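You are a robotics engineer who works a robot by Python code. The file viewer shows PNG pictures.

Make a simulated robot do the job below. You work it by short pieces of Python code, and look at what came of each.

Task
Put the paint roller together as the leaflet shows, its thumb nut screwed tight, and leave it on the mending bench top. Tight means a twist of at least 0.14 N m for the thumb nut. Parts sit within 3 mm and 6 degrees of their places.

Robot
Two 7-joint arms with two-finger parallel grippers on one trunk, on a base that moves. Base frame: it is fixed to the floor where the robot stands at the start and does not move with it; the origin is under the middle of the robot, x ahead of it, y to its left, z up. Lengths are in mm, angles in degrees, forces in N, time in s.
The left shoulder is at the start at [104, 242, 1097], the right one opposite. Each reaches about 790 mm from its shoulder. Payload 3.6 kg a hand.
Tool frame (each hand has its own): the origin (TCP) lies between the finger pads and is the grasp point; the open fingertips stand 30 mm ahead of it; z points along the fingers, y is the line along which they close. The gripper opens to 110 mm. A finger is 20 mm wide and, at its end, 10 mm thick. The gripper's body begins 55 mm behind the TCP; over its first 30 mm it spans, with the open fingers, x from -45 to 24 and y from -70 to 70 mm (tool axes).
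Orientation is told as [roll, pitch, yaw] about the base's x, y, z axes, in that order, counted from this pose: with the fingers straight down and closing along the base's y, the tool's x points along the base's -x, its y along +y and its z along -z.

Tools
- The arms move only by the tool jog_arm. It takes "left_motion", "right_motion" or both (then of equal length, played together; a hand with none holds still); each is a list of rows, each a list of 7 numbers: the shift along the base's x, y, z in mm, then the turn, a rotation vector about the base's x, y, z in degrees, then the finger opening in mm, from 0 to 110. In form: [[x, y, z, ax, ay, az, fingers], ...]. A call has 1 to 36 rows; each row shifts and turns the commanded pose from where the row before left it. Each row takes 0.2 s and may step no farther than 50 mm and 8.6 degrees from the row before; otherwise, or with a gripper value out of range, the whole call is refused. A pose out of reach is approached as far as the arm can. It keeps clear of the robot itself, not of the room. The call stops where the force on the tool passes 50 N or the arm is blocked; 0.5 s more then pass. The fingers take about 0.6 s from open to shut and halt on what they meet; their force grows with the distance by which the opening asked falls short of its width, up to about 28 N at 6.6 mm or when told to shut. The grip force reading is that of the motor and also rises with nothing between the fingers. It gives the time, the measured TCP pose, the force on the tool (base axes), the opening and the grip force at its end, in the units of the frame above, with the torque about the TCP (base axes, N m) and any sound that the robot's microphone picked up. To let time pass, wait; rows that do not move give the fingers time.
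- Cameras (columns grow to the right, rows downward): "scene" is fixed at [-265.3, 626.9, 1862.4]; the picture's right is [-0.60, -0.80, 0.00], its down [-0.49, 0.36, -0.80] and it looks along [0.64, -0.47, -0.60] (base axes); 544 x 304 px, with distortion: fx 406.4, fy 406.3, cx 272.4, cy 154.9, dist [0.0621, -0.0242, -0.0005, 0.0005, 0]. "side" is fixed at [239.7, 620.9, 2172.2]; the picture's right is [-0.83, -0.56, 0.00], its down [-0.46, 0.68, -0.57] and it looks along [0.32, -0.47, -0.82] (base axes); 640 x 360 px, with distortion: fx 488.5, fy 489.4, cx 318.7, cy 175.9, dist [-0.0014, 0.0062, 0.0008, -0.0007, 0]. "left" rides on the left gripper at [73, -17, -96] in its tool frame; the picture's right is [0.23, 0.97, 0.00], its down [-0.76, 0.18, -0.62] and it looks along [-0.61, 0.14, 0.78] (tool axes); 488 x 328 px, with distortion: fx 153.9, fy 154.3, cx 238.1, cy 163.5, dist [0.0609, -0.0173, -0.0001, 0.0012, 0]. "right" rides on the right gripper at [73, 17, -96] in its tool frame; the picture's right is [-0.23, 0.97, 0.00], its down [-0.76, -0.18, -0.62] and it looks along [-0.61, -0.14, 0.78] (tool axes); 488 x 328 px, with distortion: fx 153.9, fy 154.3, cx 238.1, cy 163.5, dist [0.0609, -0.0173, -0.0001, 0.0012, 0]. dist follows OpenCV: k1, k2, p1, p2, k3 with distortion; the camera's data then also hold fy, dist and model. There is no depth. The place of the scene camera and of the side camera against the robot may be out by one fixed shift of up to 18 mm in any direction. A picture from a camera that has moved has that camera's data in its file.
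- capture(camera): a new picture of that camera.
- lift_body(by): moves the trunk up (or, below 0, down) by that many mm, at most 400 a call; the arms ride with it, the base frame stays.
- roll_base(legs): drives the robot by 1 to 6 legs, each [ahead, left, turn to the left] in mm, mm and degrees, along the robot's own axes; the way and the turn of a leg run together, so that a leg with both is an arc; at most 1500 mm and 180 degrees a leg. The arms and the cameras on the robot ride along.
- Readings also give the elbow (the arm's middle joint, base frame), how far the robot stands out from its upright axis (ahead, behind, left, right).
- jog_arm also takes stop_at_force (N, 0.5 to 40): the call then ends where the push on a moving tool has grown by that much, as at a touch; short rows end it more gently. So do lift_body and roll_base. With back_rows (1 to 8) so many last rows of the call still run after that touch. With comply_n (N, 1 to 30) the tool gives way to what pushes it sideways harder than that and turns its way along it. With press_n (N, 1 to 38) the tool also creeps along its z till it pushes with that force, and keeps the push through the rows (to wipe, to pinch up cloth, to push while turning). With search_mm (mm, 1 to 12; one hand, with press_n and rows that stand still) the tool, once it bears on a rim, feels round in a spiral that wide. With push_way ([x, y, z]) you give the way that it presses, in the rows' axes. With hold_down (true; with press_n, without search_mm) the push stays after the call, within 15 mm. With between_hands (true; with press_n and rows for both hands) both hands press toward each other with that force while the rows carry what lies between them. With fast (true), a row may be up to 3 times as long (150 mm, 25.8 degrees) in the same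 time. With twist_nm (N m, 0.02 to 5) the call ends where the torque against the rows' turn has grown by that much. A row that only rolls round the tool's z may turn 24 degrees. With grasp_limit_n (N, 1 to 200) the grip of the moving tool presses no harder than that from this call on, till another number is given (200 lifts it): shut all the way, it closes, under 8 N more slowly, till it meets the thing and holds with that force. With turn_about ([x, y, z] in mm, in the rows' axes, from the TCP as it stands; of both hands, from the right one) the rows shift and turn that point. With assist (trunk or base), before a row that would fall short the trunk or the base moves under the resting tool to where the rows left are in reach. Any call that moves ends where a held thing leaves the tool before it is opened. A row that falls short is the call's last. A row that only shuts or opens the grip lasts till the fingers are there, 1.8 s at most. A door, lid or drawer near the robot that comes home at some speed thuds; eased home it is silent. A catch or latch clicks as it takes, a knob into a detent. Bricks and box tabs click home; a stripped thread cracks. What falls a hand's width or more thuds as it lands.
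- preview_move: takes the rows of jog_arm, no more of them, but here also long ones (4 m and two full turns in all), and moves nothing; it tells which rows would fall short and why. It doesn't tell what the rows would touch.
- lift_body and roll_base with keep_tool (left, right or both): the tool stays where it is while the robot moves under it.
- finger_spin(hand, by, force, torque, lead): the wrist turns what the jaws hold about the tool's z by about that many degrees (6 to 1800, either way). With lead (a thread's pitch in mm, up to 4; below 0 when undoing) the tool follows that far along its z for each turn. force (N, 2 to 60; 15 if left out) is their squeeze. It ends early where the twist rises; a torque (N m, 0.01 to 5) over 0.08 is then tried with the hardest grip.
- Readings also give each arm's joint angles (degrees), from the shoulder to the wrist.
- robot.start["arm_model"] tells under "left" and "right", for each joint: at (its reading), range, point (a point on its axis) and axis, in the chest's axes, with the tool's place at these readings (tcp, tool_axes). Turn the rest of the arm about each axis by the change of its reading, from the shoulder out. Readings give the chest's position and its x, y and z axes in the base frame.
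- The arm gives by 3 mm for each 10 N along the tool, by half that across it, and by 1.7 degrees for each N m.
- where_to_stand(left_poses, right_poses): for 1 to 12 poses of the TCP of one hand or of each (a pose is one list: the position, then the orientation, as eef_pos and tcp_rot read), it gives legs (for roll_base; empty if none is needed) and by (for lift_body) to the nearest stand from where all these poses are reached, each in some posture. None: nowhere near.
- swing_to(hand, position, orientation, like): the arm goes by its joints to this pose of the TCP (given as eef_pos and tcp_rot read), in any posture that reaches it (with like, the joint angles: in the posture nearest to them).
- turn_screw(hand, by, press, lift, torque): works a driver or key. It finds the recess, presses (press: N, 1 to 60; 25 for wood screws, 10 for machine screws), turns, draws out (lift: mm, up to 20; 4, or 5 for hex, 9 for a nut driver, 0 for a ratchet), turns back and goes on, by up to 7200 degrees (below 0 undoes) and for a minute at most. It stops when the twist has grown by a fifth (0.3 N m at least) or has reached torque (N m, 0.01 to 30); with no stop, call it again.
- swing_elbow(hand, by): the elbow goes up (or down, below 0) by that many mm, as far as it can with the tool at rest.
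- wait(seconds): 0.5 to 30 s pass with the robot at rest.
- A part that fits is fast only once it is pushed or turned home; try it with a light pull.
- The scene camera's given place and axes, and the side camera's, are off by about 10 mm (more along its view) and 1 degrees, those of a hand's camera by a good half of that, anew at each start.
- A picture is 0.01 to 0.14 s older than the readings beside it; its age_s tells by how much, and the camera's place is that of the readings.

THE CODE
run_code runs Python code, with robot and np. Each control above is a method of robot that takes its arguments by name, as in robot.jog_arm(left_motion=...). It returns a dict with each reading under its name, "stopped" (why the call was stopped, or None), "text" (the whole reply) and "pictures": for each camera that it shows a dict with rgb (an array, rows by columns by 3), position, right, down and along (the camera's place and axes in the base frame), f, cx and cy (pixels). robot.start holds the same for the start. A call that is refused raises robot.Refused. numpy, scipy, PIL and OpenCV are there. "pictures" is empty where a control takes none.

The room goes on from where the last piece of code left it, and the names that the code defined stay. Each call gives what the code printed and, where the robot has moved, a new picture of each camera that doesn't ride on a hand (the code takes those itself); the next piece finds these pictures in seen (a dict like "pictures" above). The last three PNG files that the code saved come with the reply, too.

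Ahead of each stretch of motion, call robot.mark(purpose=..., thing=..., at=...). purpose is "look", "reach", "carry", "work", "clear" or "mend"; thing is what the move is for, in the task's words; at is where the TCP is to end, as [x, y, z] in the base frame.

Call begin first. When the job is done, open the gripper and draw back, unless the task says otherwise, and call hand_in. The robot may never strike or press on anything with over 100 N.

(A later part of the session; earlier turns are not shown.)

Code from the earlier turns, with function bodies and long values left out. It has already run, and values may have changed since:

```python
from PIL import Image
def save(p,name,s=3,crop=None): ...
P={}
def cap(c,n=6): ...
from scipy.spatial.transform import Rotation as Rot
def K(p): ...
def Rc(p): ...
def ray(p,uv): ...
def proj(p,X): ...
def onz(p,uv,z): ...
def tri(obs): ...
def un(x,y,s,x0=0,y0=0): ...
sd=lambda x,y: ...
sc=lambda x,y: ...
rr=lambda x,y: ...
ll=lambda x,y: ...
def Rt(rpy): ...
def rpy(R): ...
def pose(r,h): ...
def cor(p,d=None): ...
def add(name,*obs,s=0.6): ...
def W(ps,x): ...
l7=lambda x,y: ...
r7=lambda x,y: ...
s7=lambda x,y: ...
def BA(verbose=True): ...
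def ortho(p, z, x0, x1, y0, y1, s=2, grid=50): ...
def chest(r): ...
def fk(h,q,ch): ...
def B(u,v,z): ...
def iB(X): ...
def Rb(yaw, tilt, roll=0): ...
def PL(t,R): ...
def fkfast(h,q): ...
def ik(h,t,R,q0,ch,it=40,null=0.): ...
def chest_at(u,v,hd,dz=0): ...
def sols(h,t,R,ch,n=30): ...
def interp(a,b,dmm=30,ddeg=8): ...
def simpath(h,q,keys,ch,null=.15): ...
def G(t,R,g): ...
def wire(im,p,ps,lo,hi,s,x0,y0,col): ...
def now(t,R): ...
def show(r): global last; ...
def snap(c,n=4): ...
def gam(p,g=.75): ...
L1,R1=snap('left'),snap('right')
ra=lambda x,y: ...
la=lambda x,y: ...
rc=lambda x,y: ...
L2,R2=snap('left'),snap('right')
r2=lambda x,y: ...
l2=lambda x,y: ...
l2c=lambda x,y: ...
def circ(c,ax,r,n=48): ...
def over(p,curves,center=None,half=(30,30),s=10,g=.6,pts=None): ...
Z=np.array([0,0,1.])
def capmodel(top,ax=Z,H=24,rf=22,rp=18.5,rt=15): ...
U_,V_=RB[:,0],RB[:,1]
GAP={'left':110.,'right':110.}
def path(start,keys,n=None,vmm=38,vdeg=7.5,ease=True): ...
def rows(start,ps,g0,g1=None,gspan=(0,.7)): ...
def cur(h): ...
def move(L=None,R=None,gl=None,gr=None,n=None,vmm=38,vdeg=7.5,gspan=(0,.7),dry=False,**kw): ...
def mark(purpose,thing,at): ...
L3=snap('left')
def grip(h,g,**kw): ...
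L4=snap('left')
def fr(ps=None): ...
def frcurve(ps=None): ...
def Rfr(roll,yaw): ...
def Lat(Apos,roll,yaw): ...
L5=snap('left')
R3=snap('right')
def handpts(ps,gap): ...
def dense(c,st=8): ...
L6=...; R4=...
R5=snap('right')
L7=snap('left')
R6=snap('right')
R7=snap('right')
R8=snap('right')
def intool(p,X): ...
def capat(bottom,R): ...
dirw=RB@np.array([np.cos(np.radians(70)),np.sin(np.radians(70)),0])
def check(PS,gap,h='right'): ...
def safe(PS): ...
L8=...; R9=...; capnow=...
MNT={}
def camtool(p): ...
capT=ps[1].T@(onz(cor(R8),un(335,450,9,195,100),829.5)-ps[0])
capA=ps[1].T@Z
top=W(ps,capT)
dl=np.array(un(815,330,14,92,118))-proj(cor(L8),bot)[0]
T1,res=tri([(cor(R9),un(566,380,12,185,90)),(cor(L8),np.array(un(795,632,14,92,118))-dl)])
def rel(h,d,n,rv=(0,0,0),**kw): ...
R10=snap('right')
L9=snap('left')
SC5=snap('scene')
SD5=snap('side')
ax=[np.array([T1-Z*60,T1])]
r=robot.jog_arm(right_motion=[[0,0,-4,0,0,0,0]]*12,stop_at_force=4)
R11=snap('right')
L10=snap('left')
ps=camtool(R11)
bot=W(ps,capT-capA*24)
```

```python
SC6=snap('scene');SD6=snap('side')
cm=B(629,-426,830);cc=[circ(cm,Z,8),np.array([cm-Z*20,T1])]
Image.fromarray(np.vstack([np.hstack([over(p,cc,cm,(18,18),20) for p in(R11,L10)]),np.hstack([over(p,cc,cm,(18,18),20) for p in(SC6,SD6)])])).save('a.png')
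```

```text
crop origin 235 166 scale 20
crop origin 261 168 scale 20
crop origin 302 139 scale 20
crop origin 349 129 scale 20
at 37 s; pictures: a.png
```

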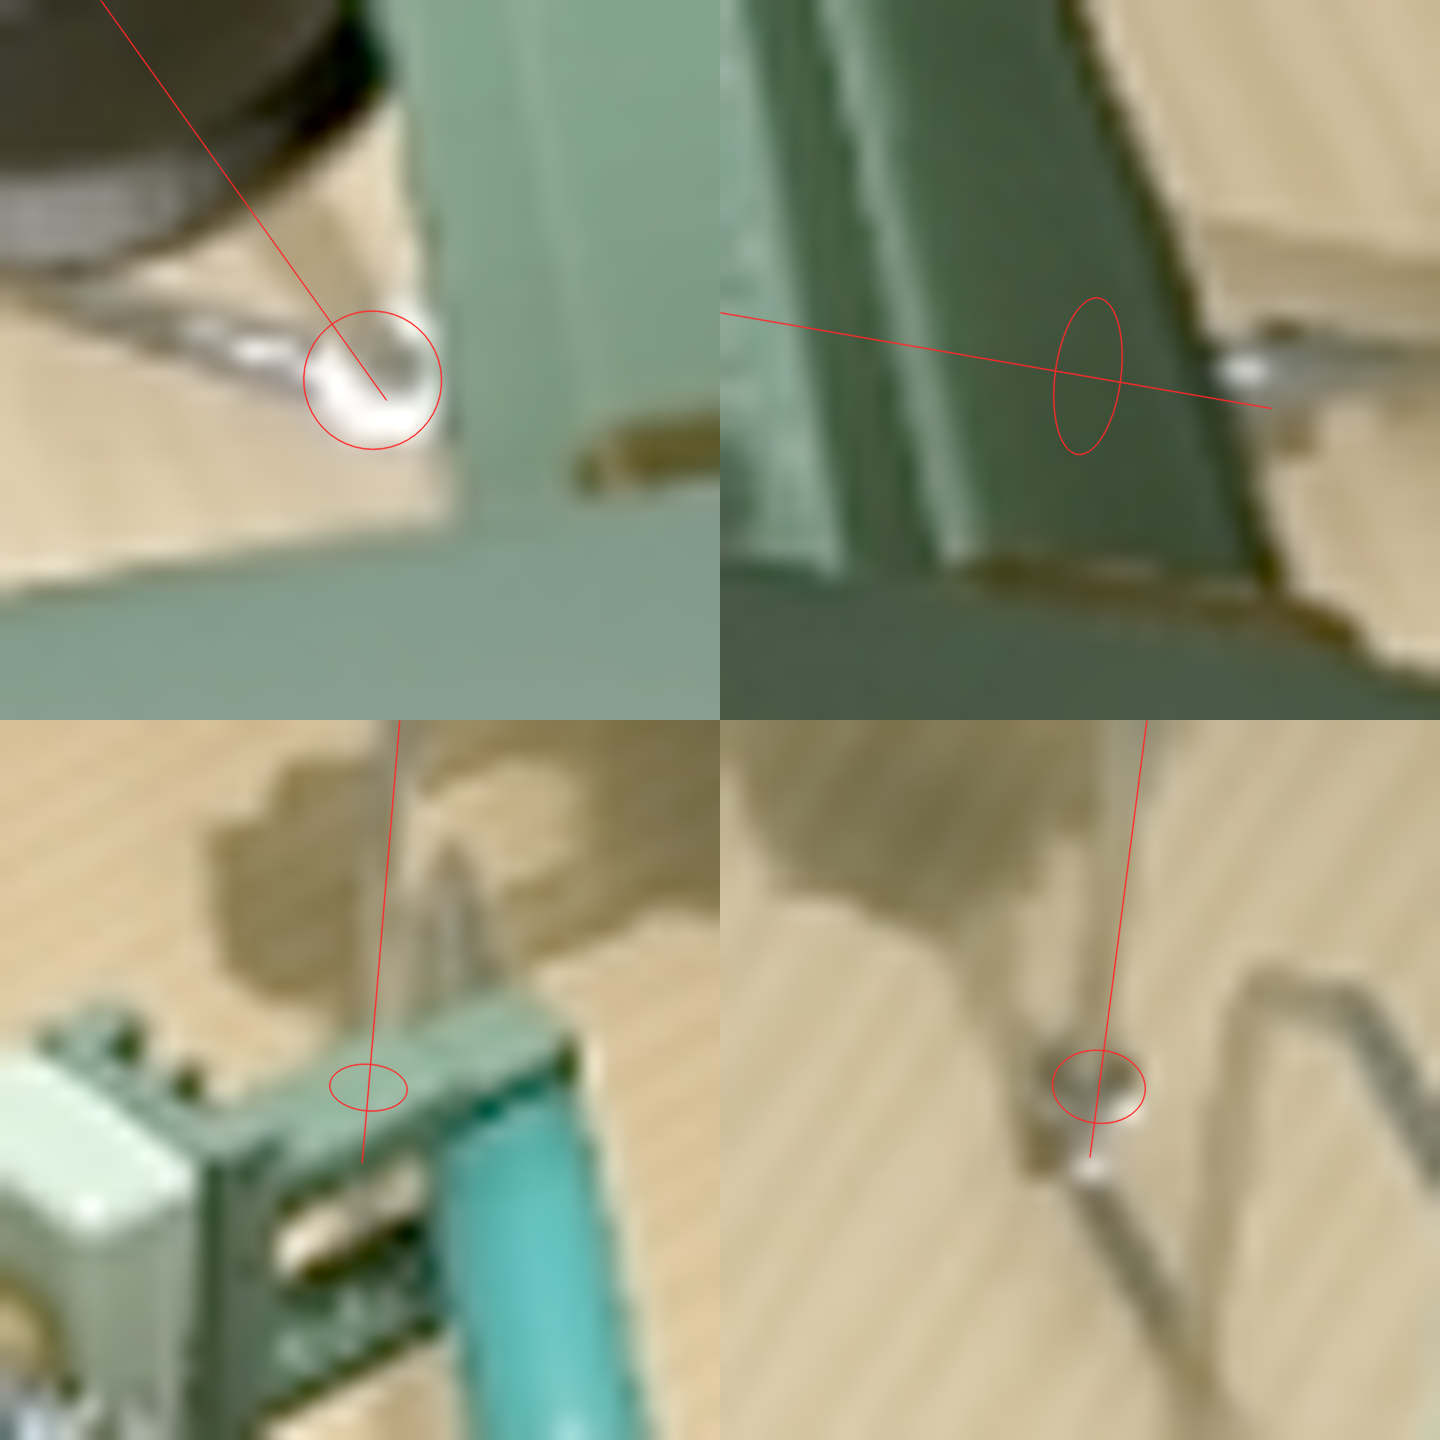

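```python
t,R=cur('right')
PS=move(R=[(t-Z*212,R)],dry=True,n=6);check(PS,36)
mark('work','first end cap',t-Z*210)
r=robot.jog_arm(right_motion=[[0.07,0,-d,0,0,0,0] for d in (12,20,24,24,24,24,24,22,14,6)]);show(r)
if r['stopped'] is None and np.linalg.norm(r['right_contact_force'])<5:
    r=robot.jog_arm(right_motion=[[0,0,-3,0,0,0,0]]*10,stop_at_force=8);show(r);print(r['text'])
R12=snap('right');L11=snap('left')
ps=camtool(R12);bot=W(ps,capT-capA*24);print(iB(bot))
Image.fromarray(over(L11,capnow(ps)+cc,cm+Z*10,(40,25),16)).save('b.png')
save(gam(R12),'a.png',3)
```

```text
6 rows; every row is in reach
[ 625. -439. 1047.] hand-frame 29 arm-frame 59 low 1022 vmin -551 [103.  47. -79.  90. -73.  69. -64.] [ 316. -709. 1103.]
[ 625. -439. 1002.] hand-frame 29 arm-frame 56 low 977 vmin -551 [ 98.  47. -80.  91. -73.  64. -65.] [ 313. -711. 1082.]
[ 625. -439.  957.] hand-frame 27 arm-frame 56 low 932 vmin -551 [ 93.  47. -81.  91. -73.  60. -68.] [ 311. -711. 1062.]
[ 625. -439.  912.] hand-frame 19 arm-frame 55 low 887 vmin -551 [ 88.  46. -81.  90. -72.  57. -72.] [ 310. -707. 1041.]
[ 625. -439.  878.] hand-frame 19 arm-frame 56 low 853 vmin -551 [ 85.  45. -82.  88. -72.  55. -75.] [ 310. -703. 1024.]
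[ 625. -439.  860.] hand-frame 18 arm-frame 55 low 835 vmin -551 [ 83.  45. -82.  86. -71.  54. -77.] [ 310. -700. 1016.]
t 39.5 stopped: None
  left uvz [ 511.4 -284.4  950.6] rot [-90.0, -0.1, 0.2] F [1.5, -0.3, -1.0] T [-0.13, -0.27, 0.1] gap 31.7 28.0 
     q [99.0, 45.6, -113.9, 118.2, -123.8, -27.7, -60.7] elb [ 502.  164. 1065.]
  right uvz [ 625.3 -439.9  879.4] rot [-0.4, 54.7, -102.4] F [-1.7, 1.4, 0.2] T [0.01, 0.02, 0.02] gap 34.9 28.1 
     q [85.0, 46.0, -82.0, 88.5, -71.7, 54.3, -74.3] elb [ 309. -706. 1024.]
  * right joints allow a turn about the tool's z of [290.0, -100.0]
t 41.7 stopped: stopped in row 9 (right hand): the force on the tool changed by as much as was asked; the commanded pose now lies on the row's line, as far along as the tool got
  left uvz [ 511.7 -284.3  951. ] rot [-89.9, 0.0, 0.4] F [0.1, 0.0, -1.2] T [-0.11, -0.19, 0.07] gap 31.7 28.2 
     q [99.4, 45.6, -114.1, 118.2, -123.9, -27.7, -60.3] elb [ 501.  165. 1066.]
  right uvz [ 626.3 -438.6  860.6] rot [0.3, 55.2, -101.9] F [-1.3, 1.1, 1.4] T [-0.02, 0.02, 0.01] gap 34.9 28.4 
     q [82.7, 45.4, -81.6, 87.3, -71.3, 53.1, -76.4] elb [ 312. -699. 1017.]
  * right joints allow a turn about the tool's z of [300.0, -90.0]
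  * stopped in row 9 (right hand) the force on the tool changed by as much as was asked; the commanded pose now lies on the row's line, as far along as the tool got
time: 41.7
left_eef_pos: [547.4, -207.5, 951.0]
left_tcp_rot: [-89.9, 0.0, 0.4]
left_contact_force: [0.1, 0.0, -1.2]
left_torque: [-0.11, -0.19, 0.07]
left_finger_gap: 31.7
left_gripper_force: 28.2
left_joint angles: [99.4, 45.6, -114.1, 118.2, -123.9, -27.7, -60.3]
left_elbow: [471.8, 235.8, 1065.7]
right_eef_pos: [683.1, -343.6, 860.6]
right_tcp_rot: [0.3, 55.2, -101.9]
right_contact_force: [-1.3, 1.1, 1.4]
right_torque: [-0.02, 0.02, 0.01]
right_finger_gap: 34.9
right_gripper_force: 28.4
right_joint angles: [82.7, 45.4, -81.6, 87.3, -71.3, 53.1, -76.4]
right_elbow: [409.6, -646.3, 1017.0]
right joints allow a turn about the tool's z of: [300.0, -90.0]
trunk travel left (down, up): [-214.0, 549.0]
robot x, y, heading: [108.5, -187.4, -3.4]
stands out: [635.0, 320.0, 518.0, 514.0]
chest position: [191.8, -192.8, 1101.1]
chest axes: [[0.9701, -0.0596, -0.2354], [0.0613, 0.9981, 0.0], [0.235, -0.0145, 0.9719]]
stopped in row 9 (right hand): the force on the tool changed by as much as was asked; the commanded pose now lies on the row's line, as far along as the tool got
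[ 631.4 -425.   832.1]
crop origin 234 160 scale 16
at 42 s; pictures: scene, side, b.png, a.png
```

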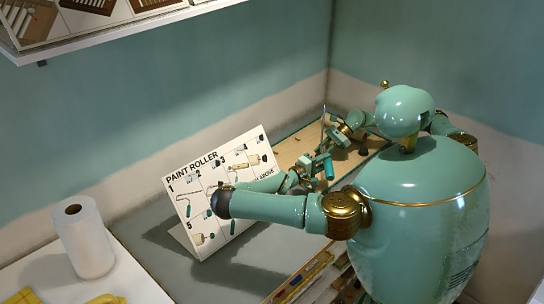

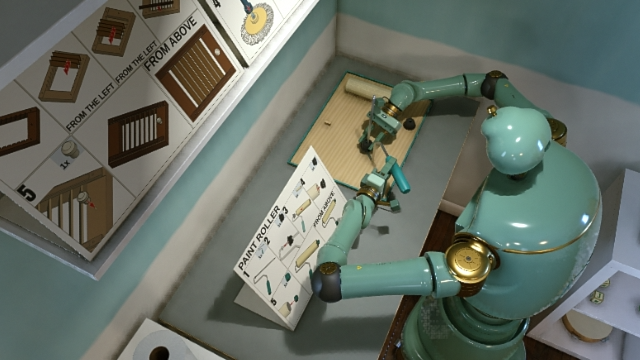

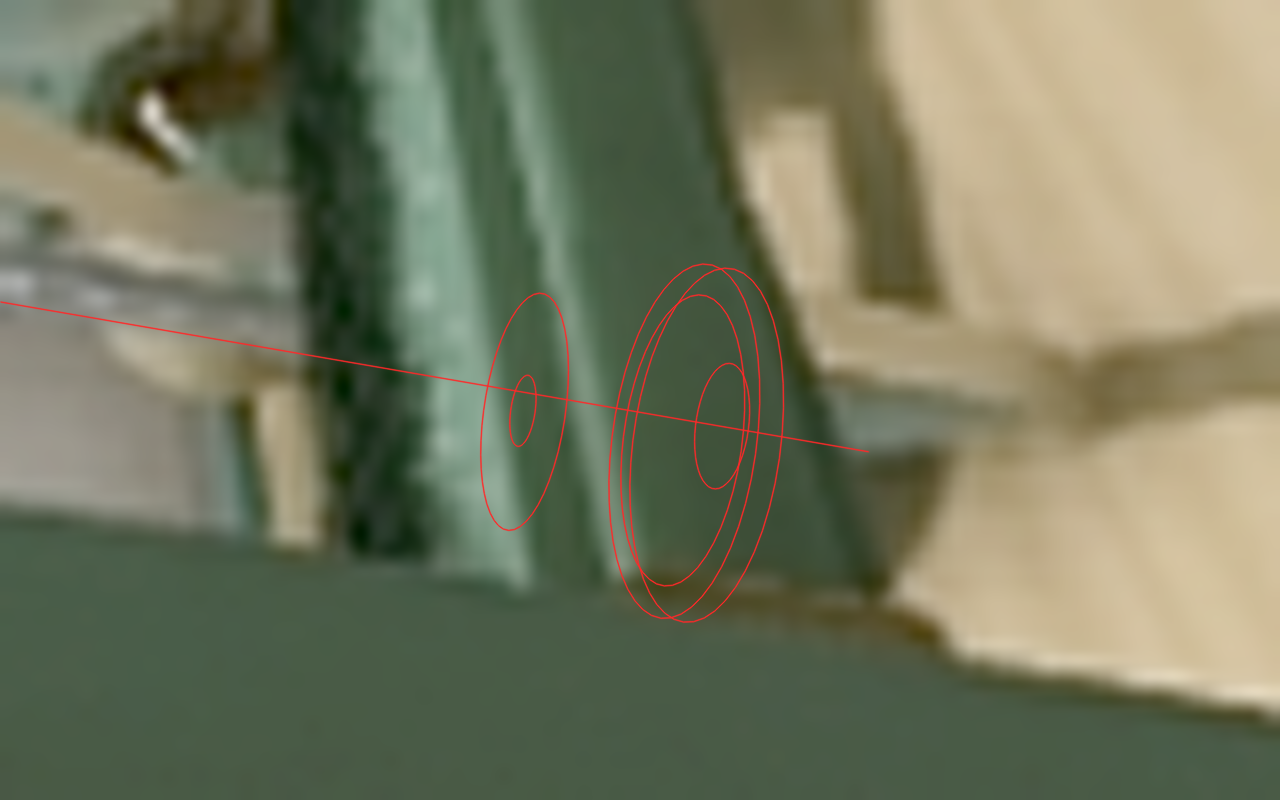

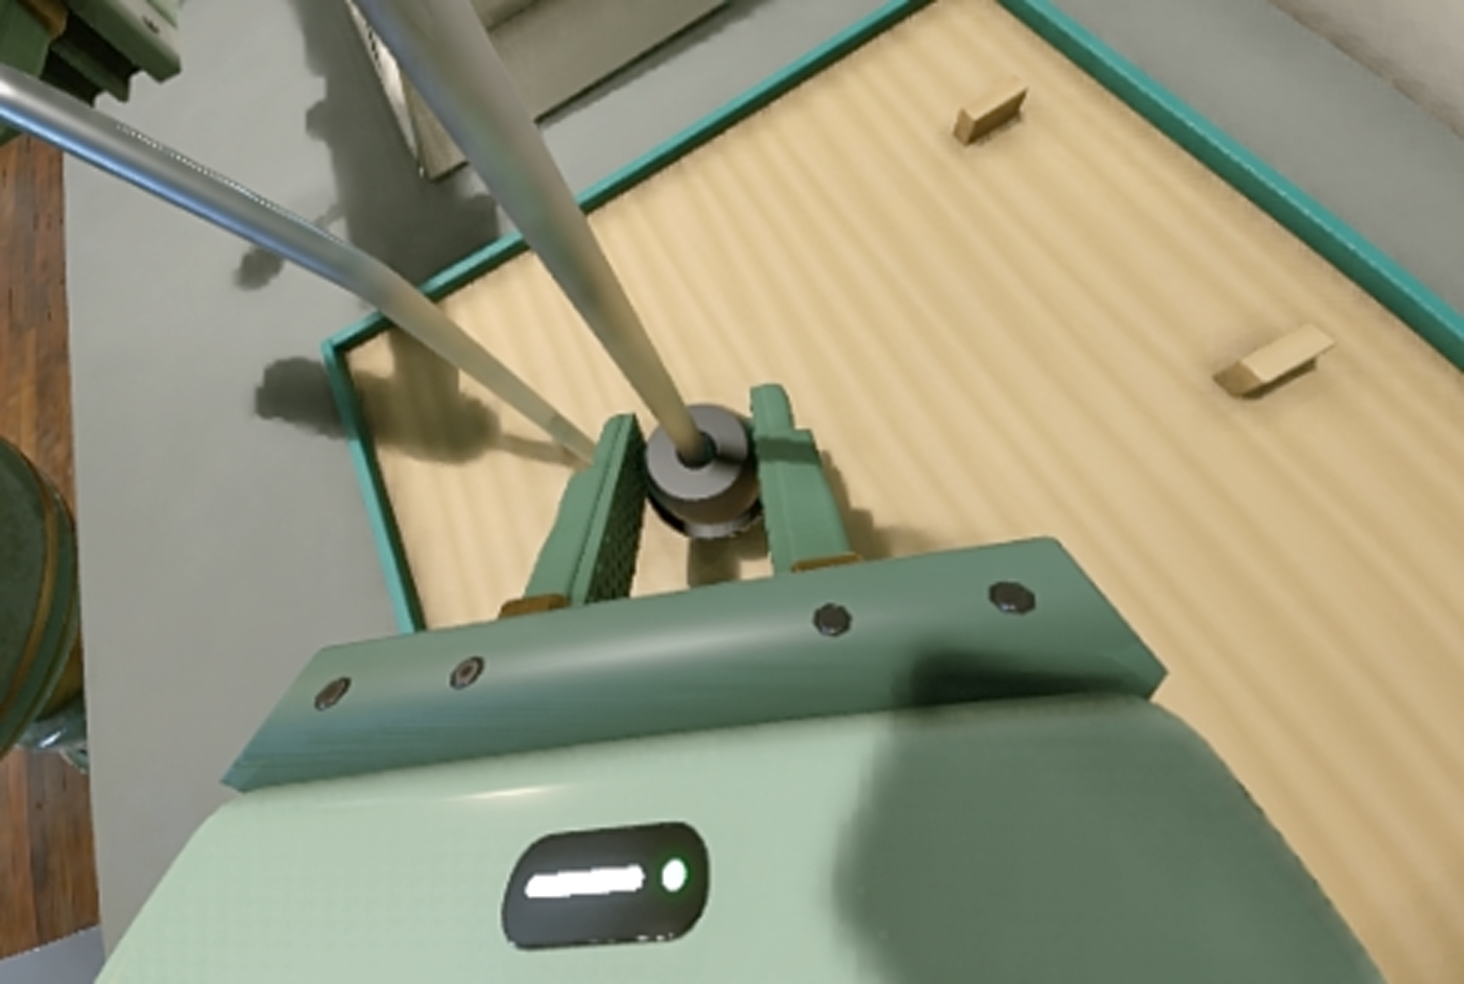

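```python
t,R=cur('right')
Rs=Rb(0,15,180);axs=B(705,-674,833);gs=axs-Rs[:,2]*12
mark('clear','first end cap',t-R[:,2]*45)
grip('right',50)
keys=[(t-R[:,2]*42+Z*6,R),(B(630,-585,935),Rb(35,38,180)),(gs-Rs[:,2]*55,Rs)]
PS=move(R=keys+[(gs,Rs)],dry=True);check(PS,60)
if safe(PS):
    mark('reach','sleeve',gs)
    move(R=keys,gr=78,gspan=(.3,.9))
    R13=snap('right');L12=snap('left');SD7=snap('side')
    sl=[circ(B(u,-674,833),U_,28.5) for u in (695,750,810)]
    Image.fromarray(over(R13,sl,(244,110),(130,110),5)).save('a.png')
    sl=[circ(B(u,-674,833),U_,28.5) for u in (580,810)]
    Image.fromarray(over(SD7,sl+capmodel(B(629,-426,855)),B(660,-560,833),(60,50),10)).save('b.png')
```

```text
t 42.3 stopped: None
  left uvz [ 511.6 -284.2  949.8] rot [-89.9, 0.0, 0.4] F [-0.5, 1.1, -1.3] T [-0.09, -0.19, -0.02] gap 31.7 27.6 
     q [99.4, 45.6, -114.1, 118.2, -124.0, -27.8, -60.3] elb [ 501.  165. 1066.]
  right uvz [ 624.9 -438.6  861. ] rot [-0.1, 54.7, -102.3] F [0.6, -1.0, -0.1] T [-0.01, 0.01, 0.01] gap 50.2 0.1 
     q [83.0, 45.4, -82.0, 87.4, -71.7, 53.3, -75.8] elb [ 311. -704. 1014.]
  * right joints allow a turn about the tool's z of [300.0, -90.0]
15 rows; every row is in reach
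[ 619. -454.  876.] hand-frame 19 arm-frame 73 low 851 vmin -566 [ 84.  48. -81.  89. -71.  55. -77.] [ 301. -712. 1023.]
[ 613. -479.  895.] hand-frame 43 arm-frame 97 low 869 vmin -591 [ 86.  52. -81.  91. -71.  57. -75.] [ 286. -725. 1036.]
[ 613. -503.  908.] hand-frame 48 arm-frame 115 low 881 vmin -613 [ 90.  56. -83.  94. -76.  55. -65.] [ 273. -735. 1052.]
[ 615. -525.  919.] hand-frame 59 arm-frame 130 low 891 vmin -633 [ 94.  58. -85.  96. -81.  55. -55.] [ 264. -741. 1066.]
[ 619. -547.  928.] hand-frame 74 arm-frame 142 low 898 vmin -650 [ 97.  59. -87.  96. -86.  56. -46.] [ 260. -744. 1078.]
[ 625. -567.  933.] hand-frame 92 arm-frame 151 low 903 vmin -665 [101.  60. -89.  96. -92.  58. -37.] [ 258. -745. 1087.]
[ 630. -586.  935.] hand-frame 110 arm-frame 158 low 905 vmin -677 [103.  59. -92.  95. -98.  60. -29.] [ 260. -744. 1095.]
[ 637. -605.  934.] hand-frame 129 arm-frame 167 low 902 vmin -690 [ 105.   58.  -93.   92. -101.   64.  -25.] [ 269. -741. 1101.]
[ 647. -625.  930.] hand-frame 148 arm-frame 178 low 898 vmin -704 [ 107.   55.  -95.   86. -103.   68.  -22.] [ 280. -734. 1106.]
[ 658. -645.  924.] hand-frame 167 arm-frame 188 low 892 vmin -717 [ 108.   52.  -97.   80. -105.   72.  -20.] [ 296. -725. 1109.]
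[ 669. -661.  916.] hand-frame 184 arm-frame 197 low 883 vmin -726 [ 108.   48.  -99.   73. -106.   76.  -18.] [ 314. -713. 1111.]
[ 681. -671.  906.] hand-frame 193 arm-frame 202 low 874 vmin -729 [ 108.   43. -101.   65. -107.   79.  -17.] [ 336. -696. 1111.]
[ 691. -674.  891.] hand-frame 193 arm-frame 201 low 859 vmin -727 [ 107.   38. -102.   57. -107.   81.  -16.] [ 354. -679. 1106.]
[ 698. -675.  862.] hand-frame 194 arm-frame 201 low 830 vmin -728 [ 103.   36. -101.   53. -106.   77.  -17.] [ 363. -670. 1089.]
[ 702. -674.  845.] hand-frame 194 arm-frame 199 low 813 vmin -727 [ 101.   34. -101.   50. -106.   76.  -17.] [ 368. -663. 1079.]
t 45.7 stopped: None
  left uvz [ 511.6 -284.6  949.8] rot [-89.9, 0.0, 0.4] F [1.1, 0.3, -0.6] T [-0.1, -0.18, -0.03] gap 31.7 28.3 
     q [99.1, 45.5, -114.2, 117.9, -124.0, -28.0, -60.2] elb [ 502.  166. 1068.]
  right uvz [ 688.4 -673.1  898.2] rot [-0.1, 15.1, -171.5] F [0.3, -0.3, 0.0] T [-0.03, 0.0, 0.02] gap 78.0 0.0 
     q [107.1, 38.9, -100.9, 58.5, -108.3, 81.8, -16.0] elb [ 349. -680. 1111.]
  * right joints allow a turn about the tool's z of [190.0, -150.0]
  miss right [0.8 0.9 0.5] deg 0.3
crop origin 114 0 scale 5
crop origin 314 67 scale 10
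at 46 s; pictures: scene, side, a.png, b.png
```

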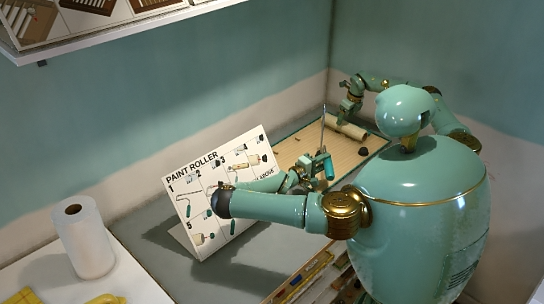

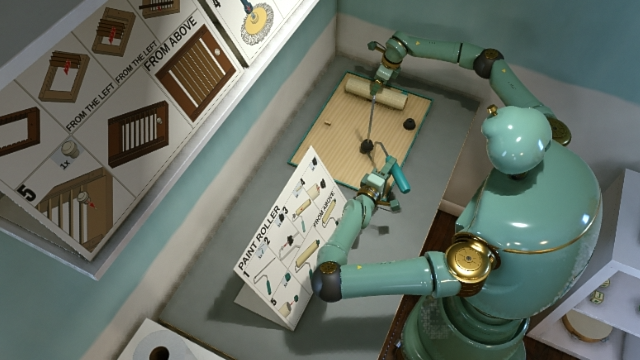

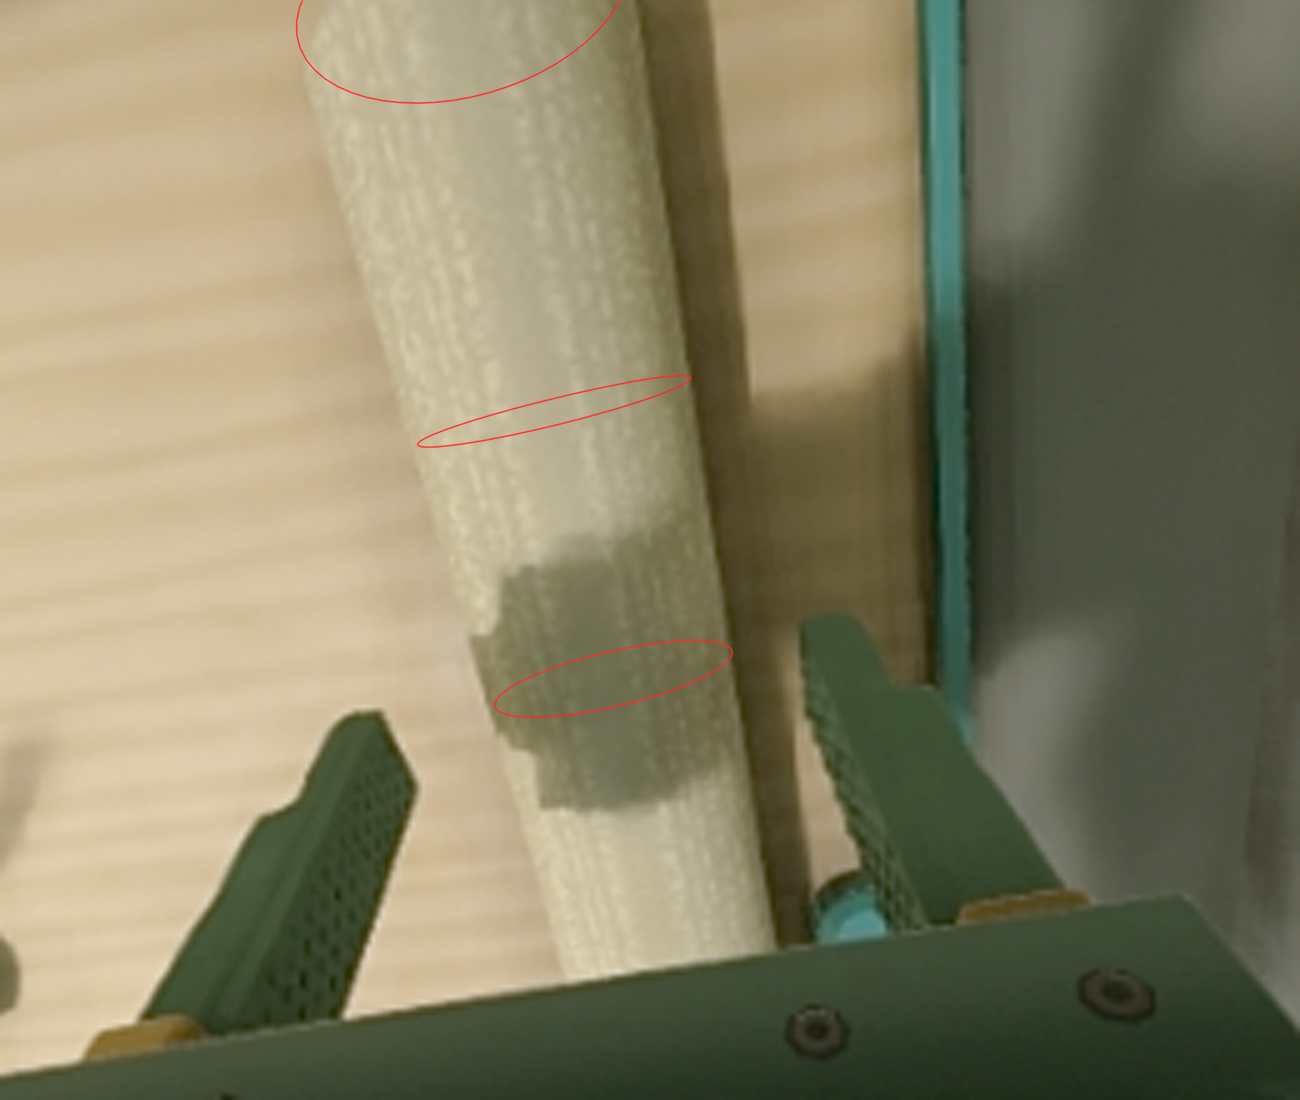

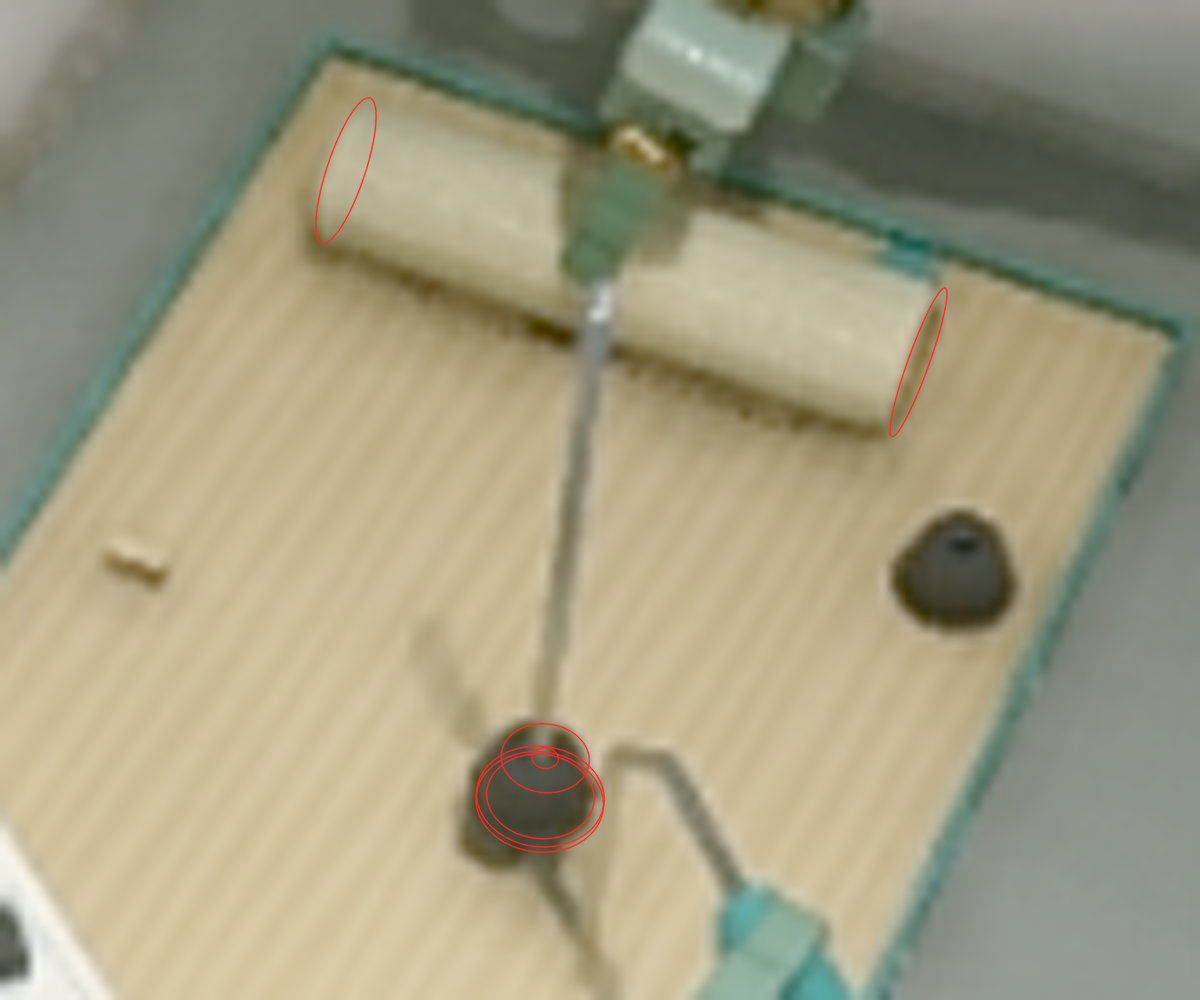

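```python
gs=B(705,-673.7,833)-Rs[:,2]*12
mark('reach','sleeve',gs)
move(R=[(gs,Rs)],gr=70,n=4)
if last['stopped'] is None and np.linalg.norm(last['right_contact_force'])<4: grip('right',0)
t,R=cur('right');R14=snap('right')
slB=Rs.T@(B(580,-673.7,833)-gs);slA=Rs.T@U_;print(slB,slA*100)
def slat(bottom,R): return (bottom-R@slB,R)
def slnow(ps=None,us=(0,115,230)):
    ps=ps or cur('right');return [circ(W(ps,slB+slA*u),ps[1]@slA,28.5) for u in us]
Rv2=Rb(70,105,180);print(iB(Rv2@slA))
T1=B(629.3,-425.5,1084)
keys=[(gs+B(-8,3,70),Rb(3,22,180)),(B(655,-600,1110),Rb(38,65,180)),slat(T1+Z*32-dirw*45,Rb(66,101,180)),slat(T1+Z*14,Rv2)]
PS=move(R=keys,dry=True);check(PS,58)
c=dense(frcurve())
print([ (round(np.linalg.norm(np.vstack(slnow(ps,range(0,231,23)))[:,None]-c[None],axis=2).min()),round(np.vstack(slnow(ps))[:,2].min())) for ps in PS['right']])
```

```text
t 47.1 stopped: None
  left uvz [ 511.6 -284.3  949.8] rot [-89.9, 0.0, 0.3] F [-0.7, 0.0, -0.1] T [-0.1, -0.18, 0.0] gap 31.7 28.2 
     q [99.2, 45.5, -114.2, 117.9, -124.0, -28.1, -60.1] elb [ 502.  166. 1068.]
  right uvz [ 701.7 -674.3  844.4] rot [0.1, 15.2, -171.6] F [-0.1, 0.0, 0.2] T [0.02, 0.02, 0.01] gap 69.8 0.2 
     q [100.3, 34.3, -99.6, 50.1, -107.1, 76.0, -17.3] elb [ 367. -665. 1077.]
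  * right joints allow a turn about the tool's z of [190.0, -150.0]
  miss right [-0.2 -0.6 -0.2] deg 0.2
t 48.0 stopped: None
  left uvz [ 511.6 -284.3  949.8] rot [-89.9, 0.0, 0.3] F [-0.4, -1.1, -0.9] T [-0.1, -0.21, 0.01] gap 31.7 27.9 
     q [99.1, 45.5, -114.2, 117.9, -124.0, -28.1, -60.2] elb [ 502.  166. 1068.]
  right uvz [ 700.4 -675.   844.5] rot [0.0, 15.2, -171.5] F [0.1, 1.0, -0.1] T [0.04, -0.02, 0.05] gap 57.1 28.0 
     q [100.4, 34.4, -99.6, 50.1, -107.0, 76.1, -17.5] elb [ 366. -664. 1078.]
  * right joints allow a turn about the tool's z of [190.0, -150.0]
[-120.7    0.   -20.4] [96.6  0.  25.9]
[-0. -0.  1.]
18 rows; every row is in reach
[ 699. -674.  866.] hand-frame 194 arm-frame 201 low 834 vmin -728 [ 103.   37.  -99.   55. -108.   76.  -16.] [ 356. -675. 1088.]
[ 695. -672.  903.] hand-frame 193 arm-frame 200 low 871 vmin -727 [ 106.   42.  -99.   63. -109.   76.  -14.] [ 340. -690. 1105.]
[ 691. -668.  935.] hand-frame 192 arm-frame 201 low 903 vmin -729 [ 108.   46.  -96.   69. -108.   74.  -15.] [ 321. -705. 1113.]
[ 687. -662.  964.] hand-frame 189 arm-frame 202 low 932 vmin -731 [ 109.   50.  -93.   74. -105.   71.  -18.] [ 303. -718. 1116.]
[ 682. -655.  992.] hand-frame 183 arm-frame 203 low 960 vmin -731 [ 109.   53.  -90.   78. -102.   68.  -21.] [ 287. -728. 1117.]
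[ 677. -646. 1018.] hand-frame 172 arm-frame 203 low 987 vmin -729 [108.  56. -86.  81. -98.  65. -25.] [ 274. -735. 1116.]
[ 671. -635. 1043.] hand-frame 161 arm-frame 203 low 1013 vmin -725 [108.  58. -83.  84. -93.  62. -30.] [ 263. -741. 1114.]
[ 666. -624. 1067.] hand-frame 150 arm-frame 204 low 1040 vmin -720 [106.  60. -79.  86. -88.  60. -35.] [ 255. -745. 1112.]
[ 660. -611. 1090.] hand-frame 136 arm-frame 204 low 1063 vmin -713 [105.  61. -76.  88. -82.  58. -40.] [ 249. -747. 1108.]
[ 654. -598. 1113.] hand-frame 124 arm-frame 204 low 1060 vmin -705 [103.  62. -72.  89. -76.  56. -46.] [ 246. -748. 1105.]
[ 646. -583. 1139.] hand-frame 114 arm-frame 205 low 1056 vmin -695 [101.  62. -68.  89. -68.  56. -51.] [ 246. -748. 1101.]
[ 636. -565. 1167.] hand-frame 111 arm-frame 204 low 1053 vmin -680 [ 99.  61. -64.  90. -62.  55. -55.] [ 248. -748. 1098.]
[ 626. -544. 1193.] hand-frame 120 arm-frame 201 low 1049 vmin -661 [ 98.  60. -60.  91. -56.  54. -57.] [ 253. -745. 1094.]
[ 617. -521. 1216.] hand-frame 134 arm-frame 194 low 1043 vmin -638 [ 96.  58. -56.  92. -50.  53. -60.] [ 263. -741. 1088.]
[ 612. -497. 1232.] hand-frame 148 arm-frame 181 low 1033 vmin -616 [ 93.  55. -52.  93. -45.  51. -64.] [ 277. -734. 1078.]
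[ 612. -472. 1238.] hand-frame 144 arm-frame 159 low 1016 vmin -592 [ 89.  50. -48.  92. -41.  50. -69.] [ 296. -721. 1061.]
[ 620. -450. 1229.] hand-frame 116 arm-frame 131 low 1002 vmin -569 [ 86.  46. -47.  92. -39.  49. -73.] [ 312. -707. 1047.]
[ 625. -436. 1220.] hand-frame 98 arm-frame 112 low 992 vmin -556 [ 84.  43. -47.  91. -39.  49. -76.] [ 322. -698. 1037.]
[(219, 821), (217, 851), (216, 873), (211, 891), (203, 909), (191, 925), (177, 942), (160, 958), (146, 976), (136, 994), (128, 1015), (118, 1040), (104, 1065), (83, 1088), (55, 1105), (33, 1114), (26, 1106), (28, 1098)]
at 48 s; pictures: scene, side
```

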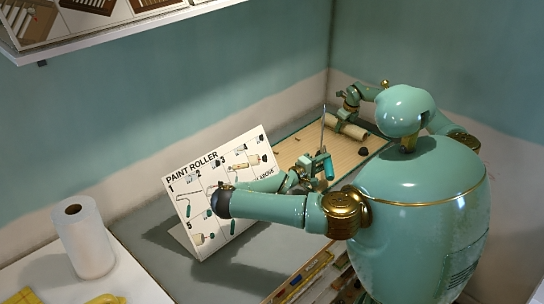

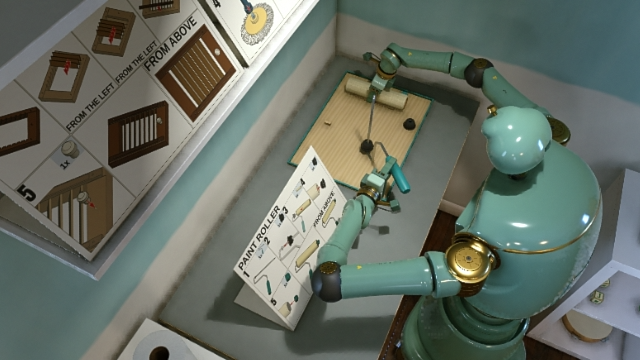

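```python
mark('carry','sleeve',slat(T1,Rv2)[0])
move(R=keys)
R15=snap('right');L13=snap('left');SC8=snap('scene');SD8=snap('side')
ax=[np.array([B(629.8,-426,855),T1])]
Image.fromarray(over(L13,slnow()+ax,T1+Z*30,(60,35),12)).save('a.png')
Image.fromarray(np.hstack([over(p,slnow()+ax,T1+Z*90,(35,55),10) for p in(SC8,SD8)])).save('b.png')
Image.fromarray(over(R15,slnow(None,(80,125,160,200,230)),(244,110),(130,110),5)).save('c.png')
```

```text
t 52.2 stopped: None
  left uvz [ 511.6 -284.4  949.7] rot [-89.9, 0.0, 0.4] F [-1.2, 0.0, -1.0] T [-0.15, -0.2, 0.02] gap 31.7 28.2 
     q [99.1, 45.5, -114.2, 117.9, -124.0, -28.0, -60.2] elb [ 502.  166. 1068.]
  right uvz [ 627.9 -435.8 1222. ] rot [-178.7, 75.1, 79.4] F [-0.7, 1.1, -1.1] T [0.0, -0.01, 0.0] gap 57.1 27.9 
     q [84.1, 41.9, -45.6, 90.3, -40.5, 49.5, -74.1] elb [ 323. -697. 1035.]
  * right joints allow a turn about the tool's z of [310.0, -110.0]
  miss right [2.5 0.6 2.1] deg 0.4
crop origin 68 126 scale 12
crop origin 291 27 scale 10
crop origin 342 18 scale 10
crop origin 114 0 scale 5
at 52 s; pictures: scene, side, a.png, b.png, c.png
```

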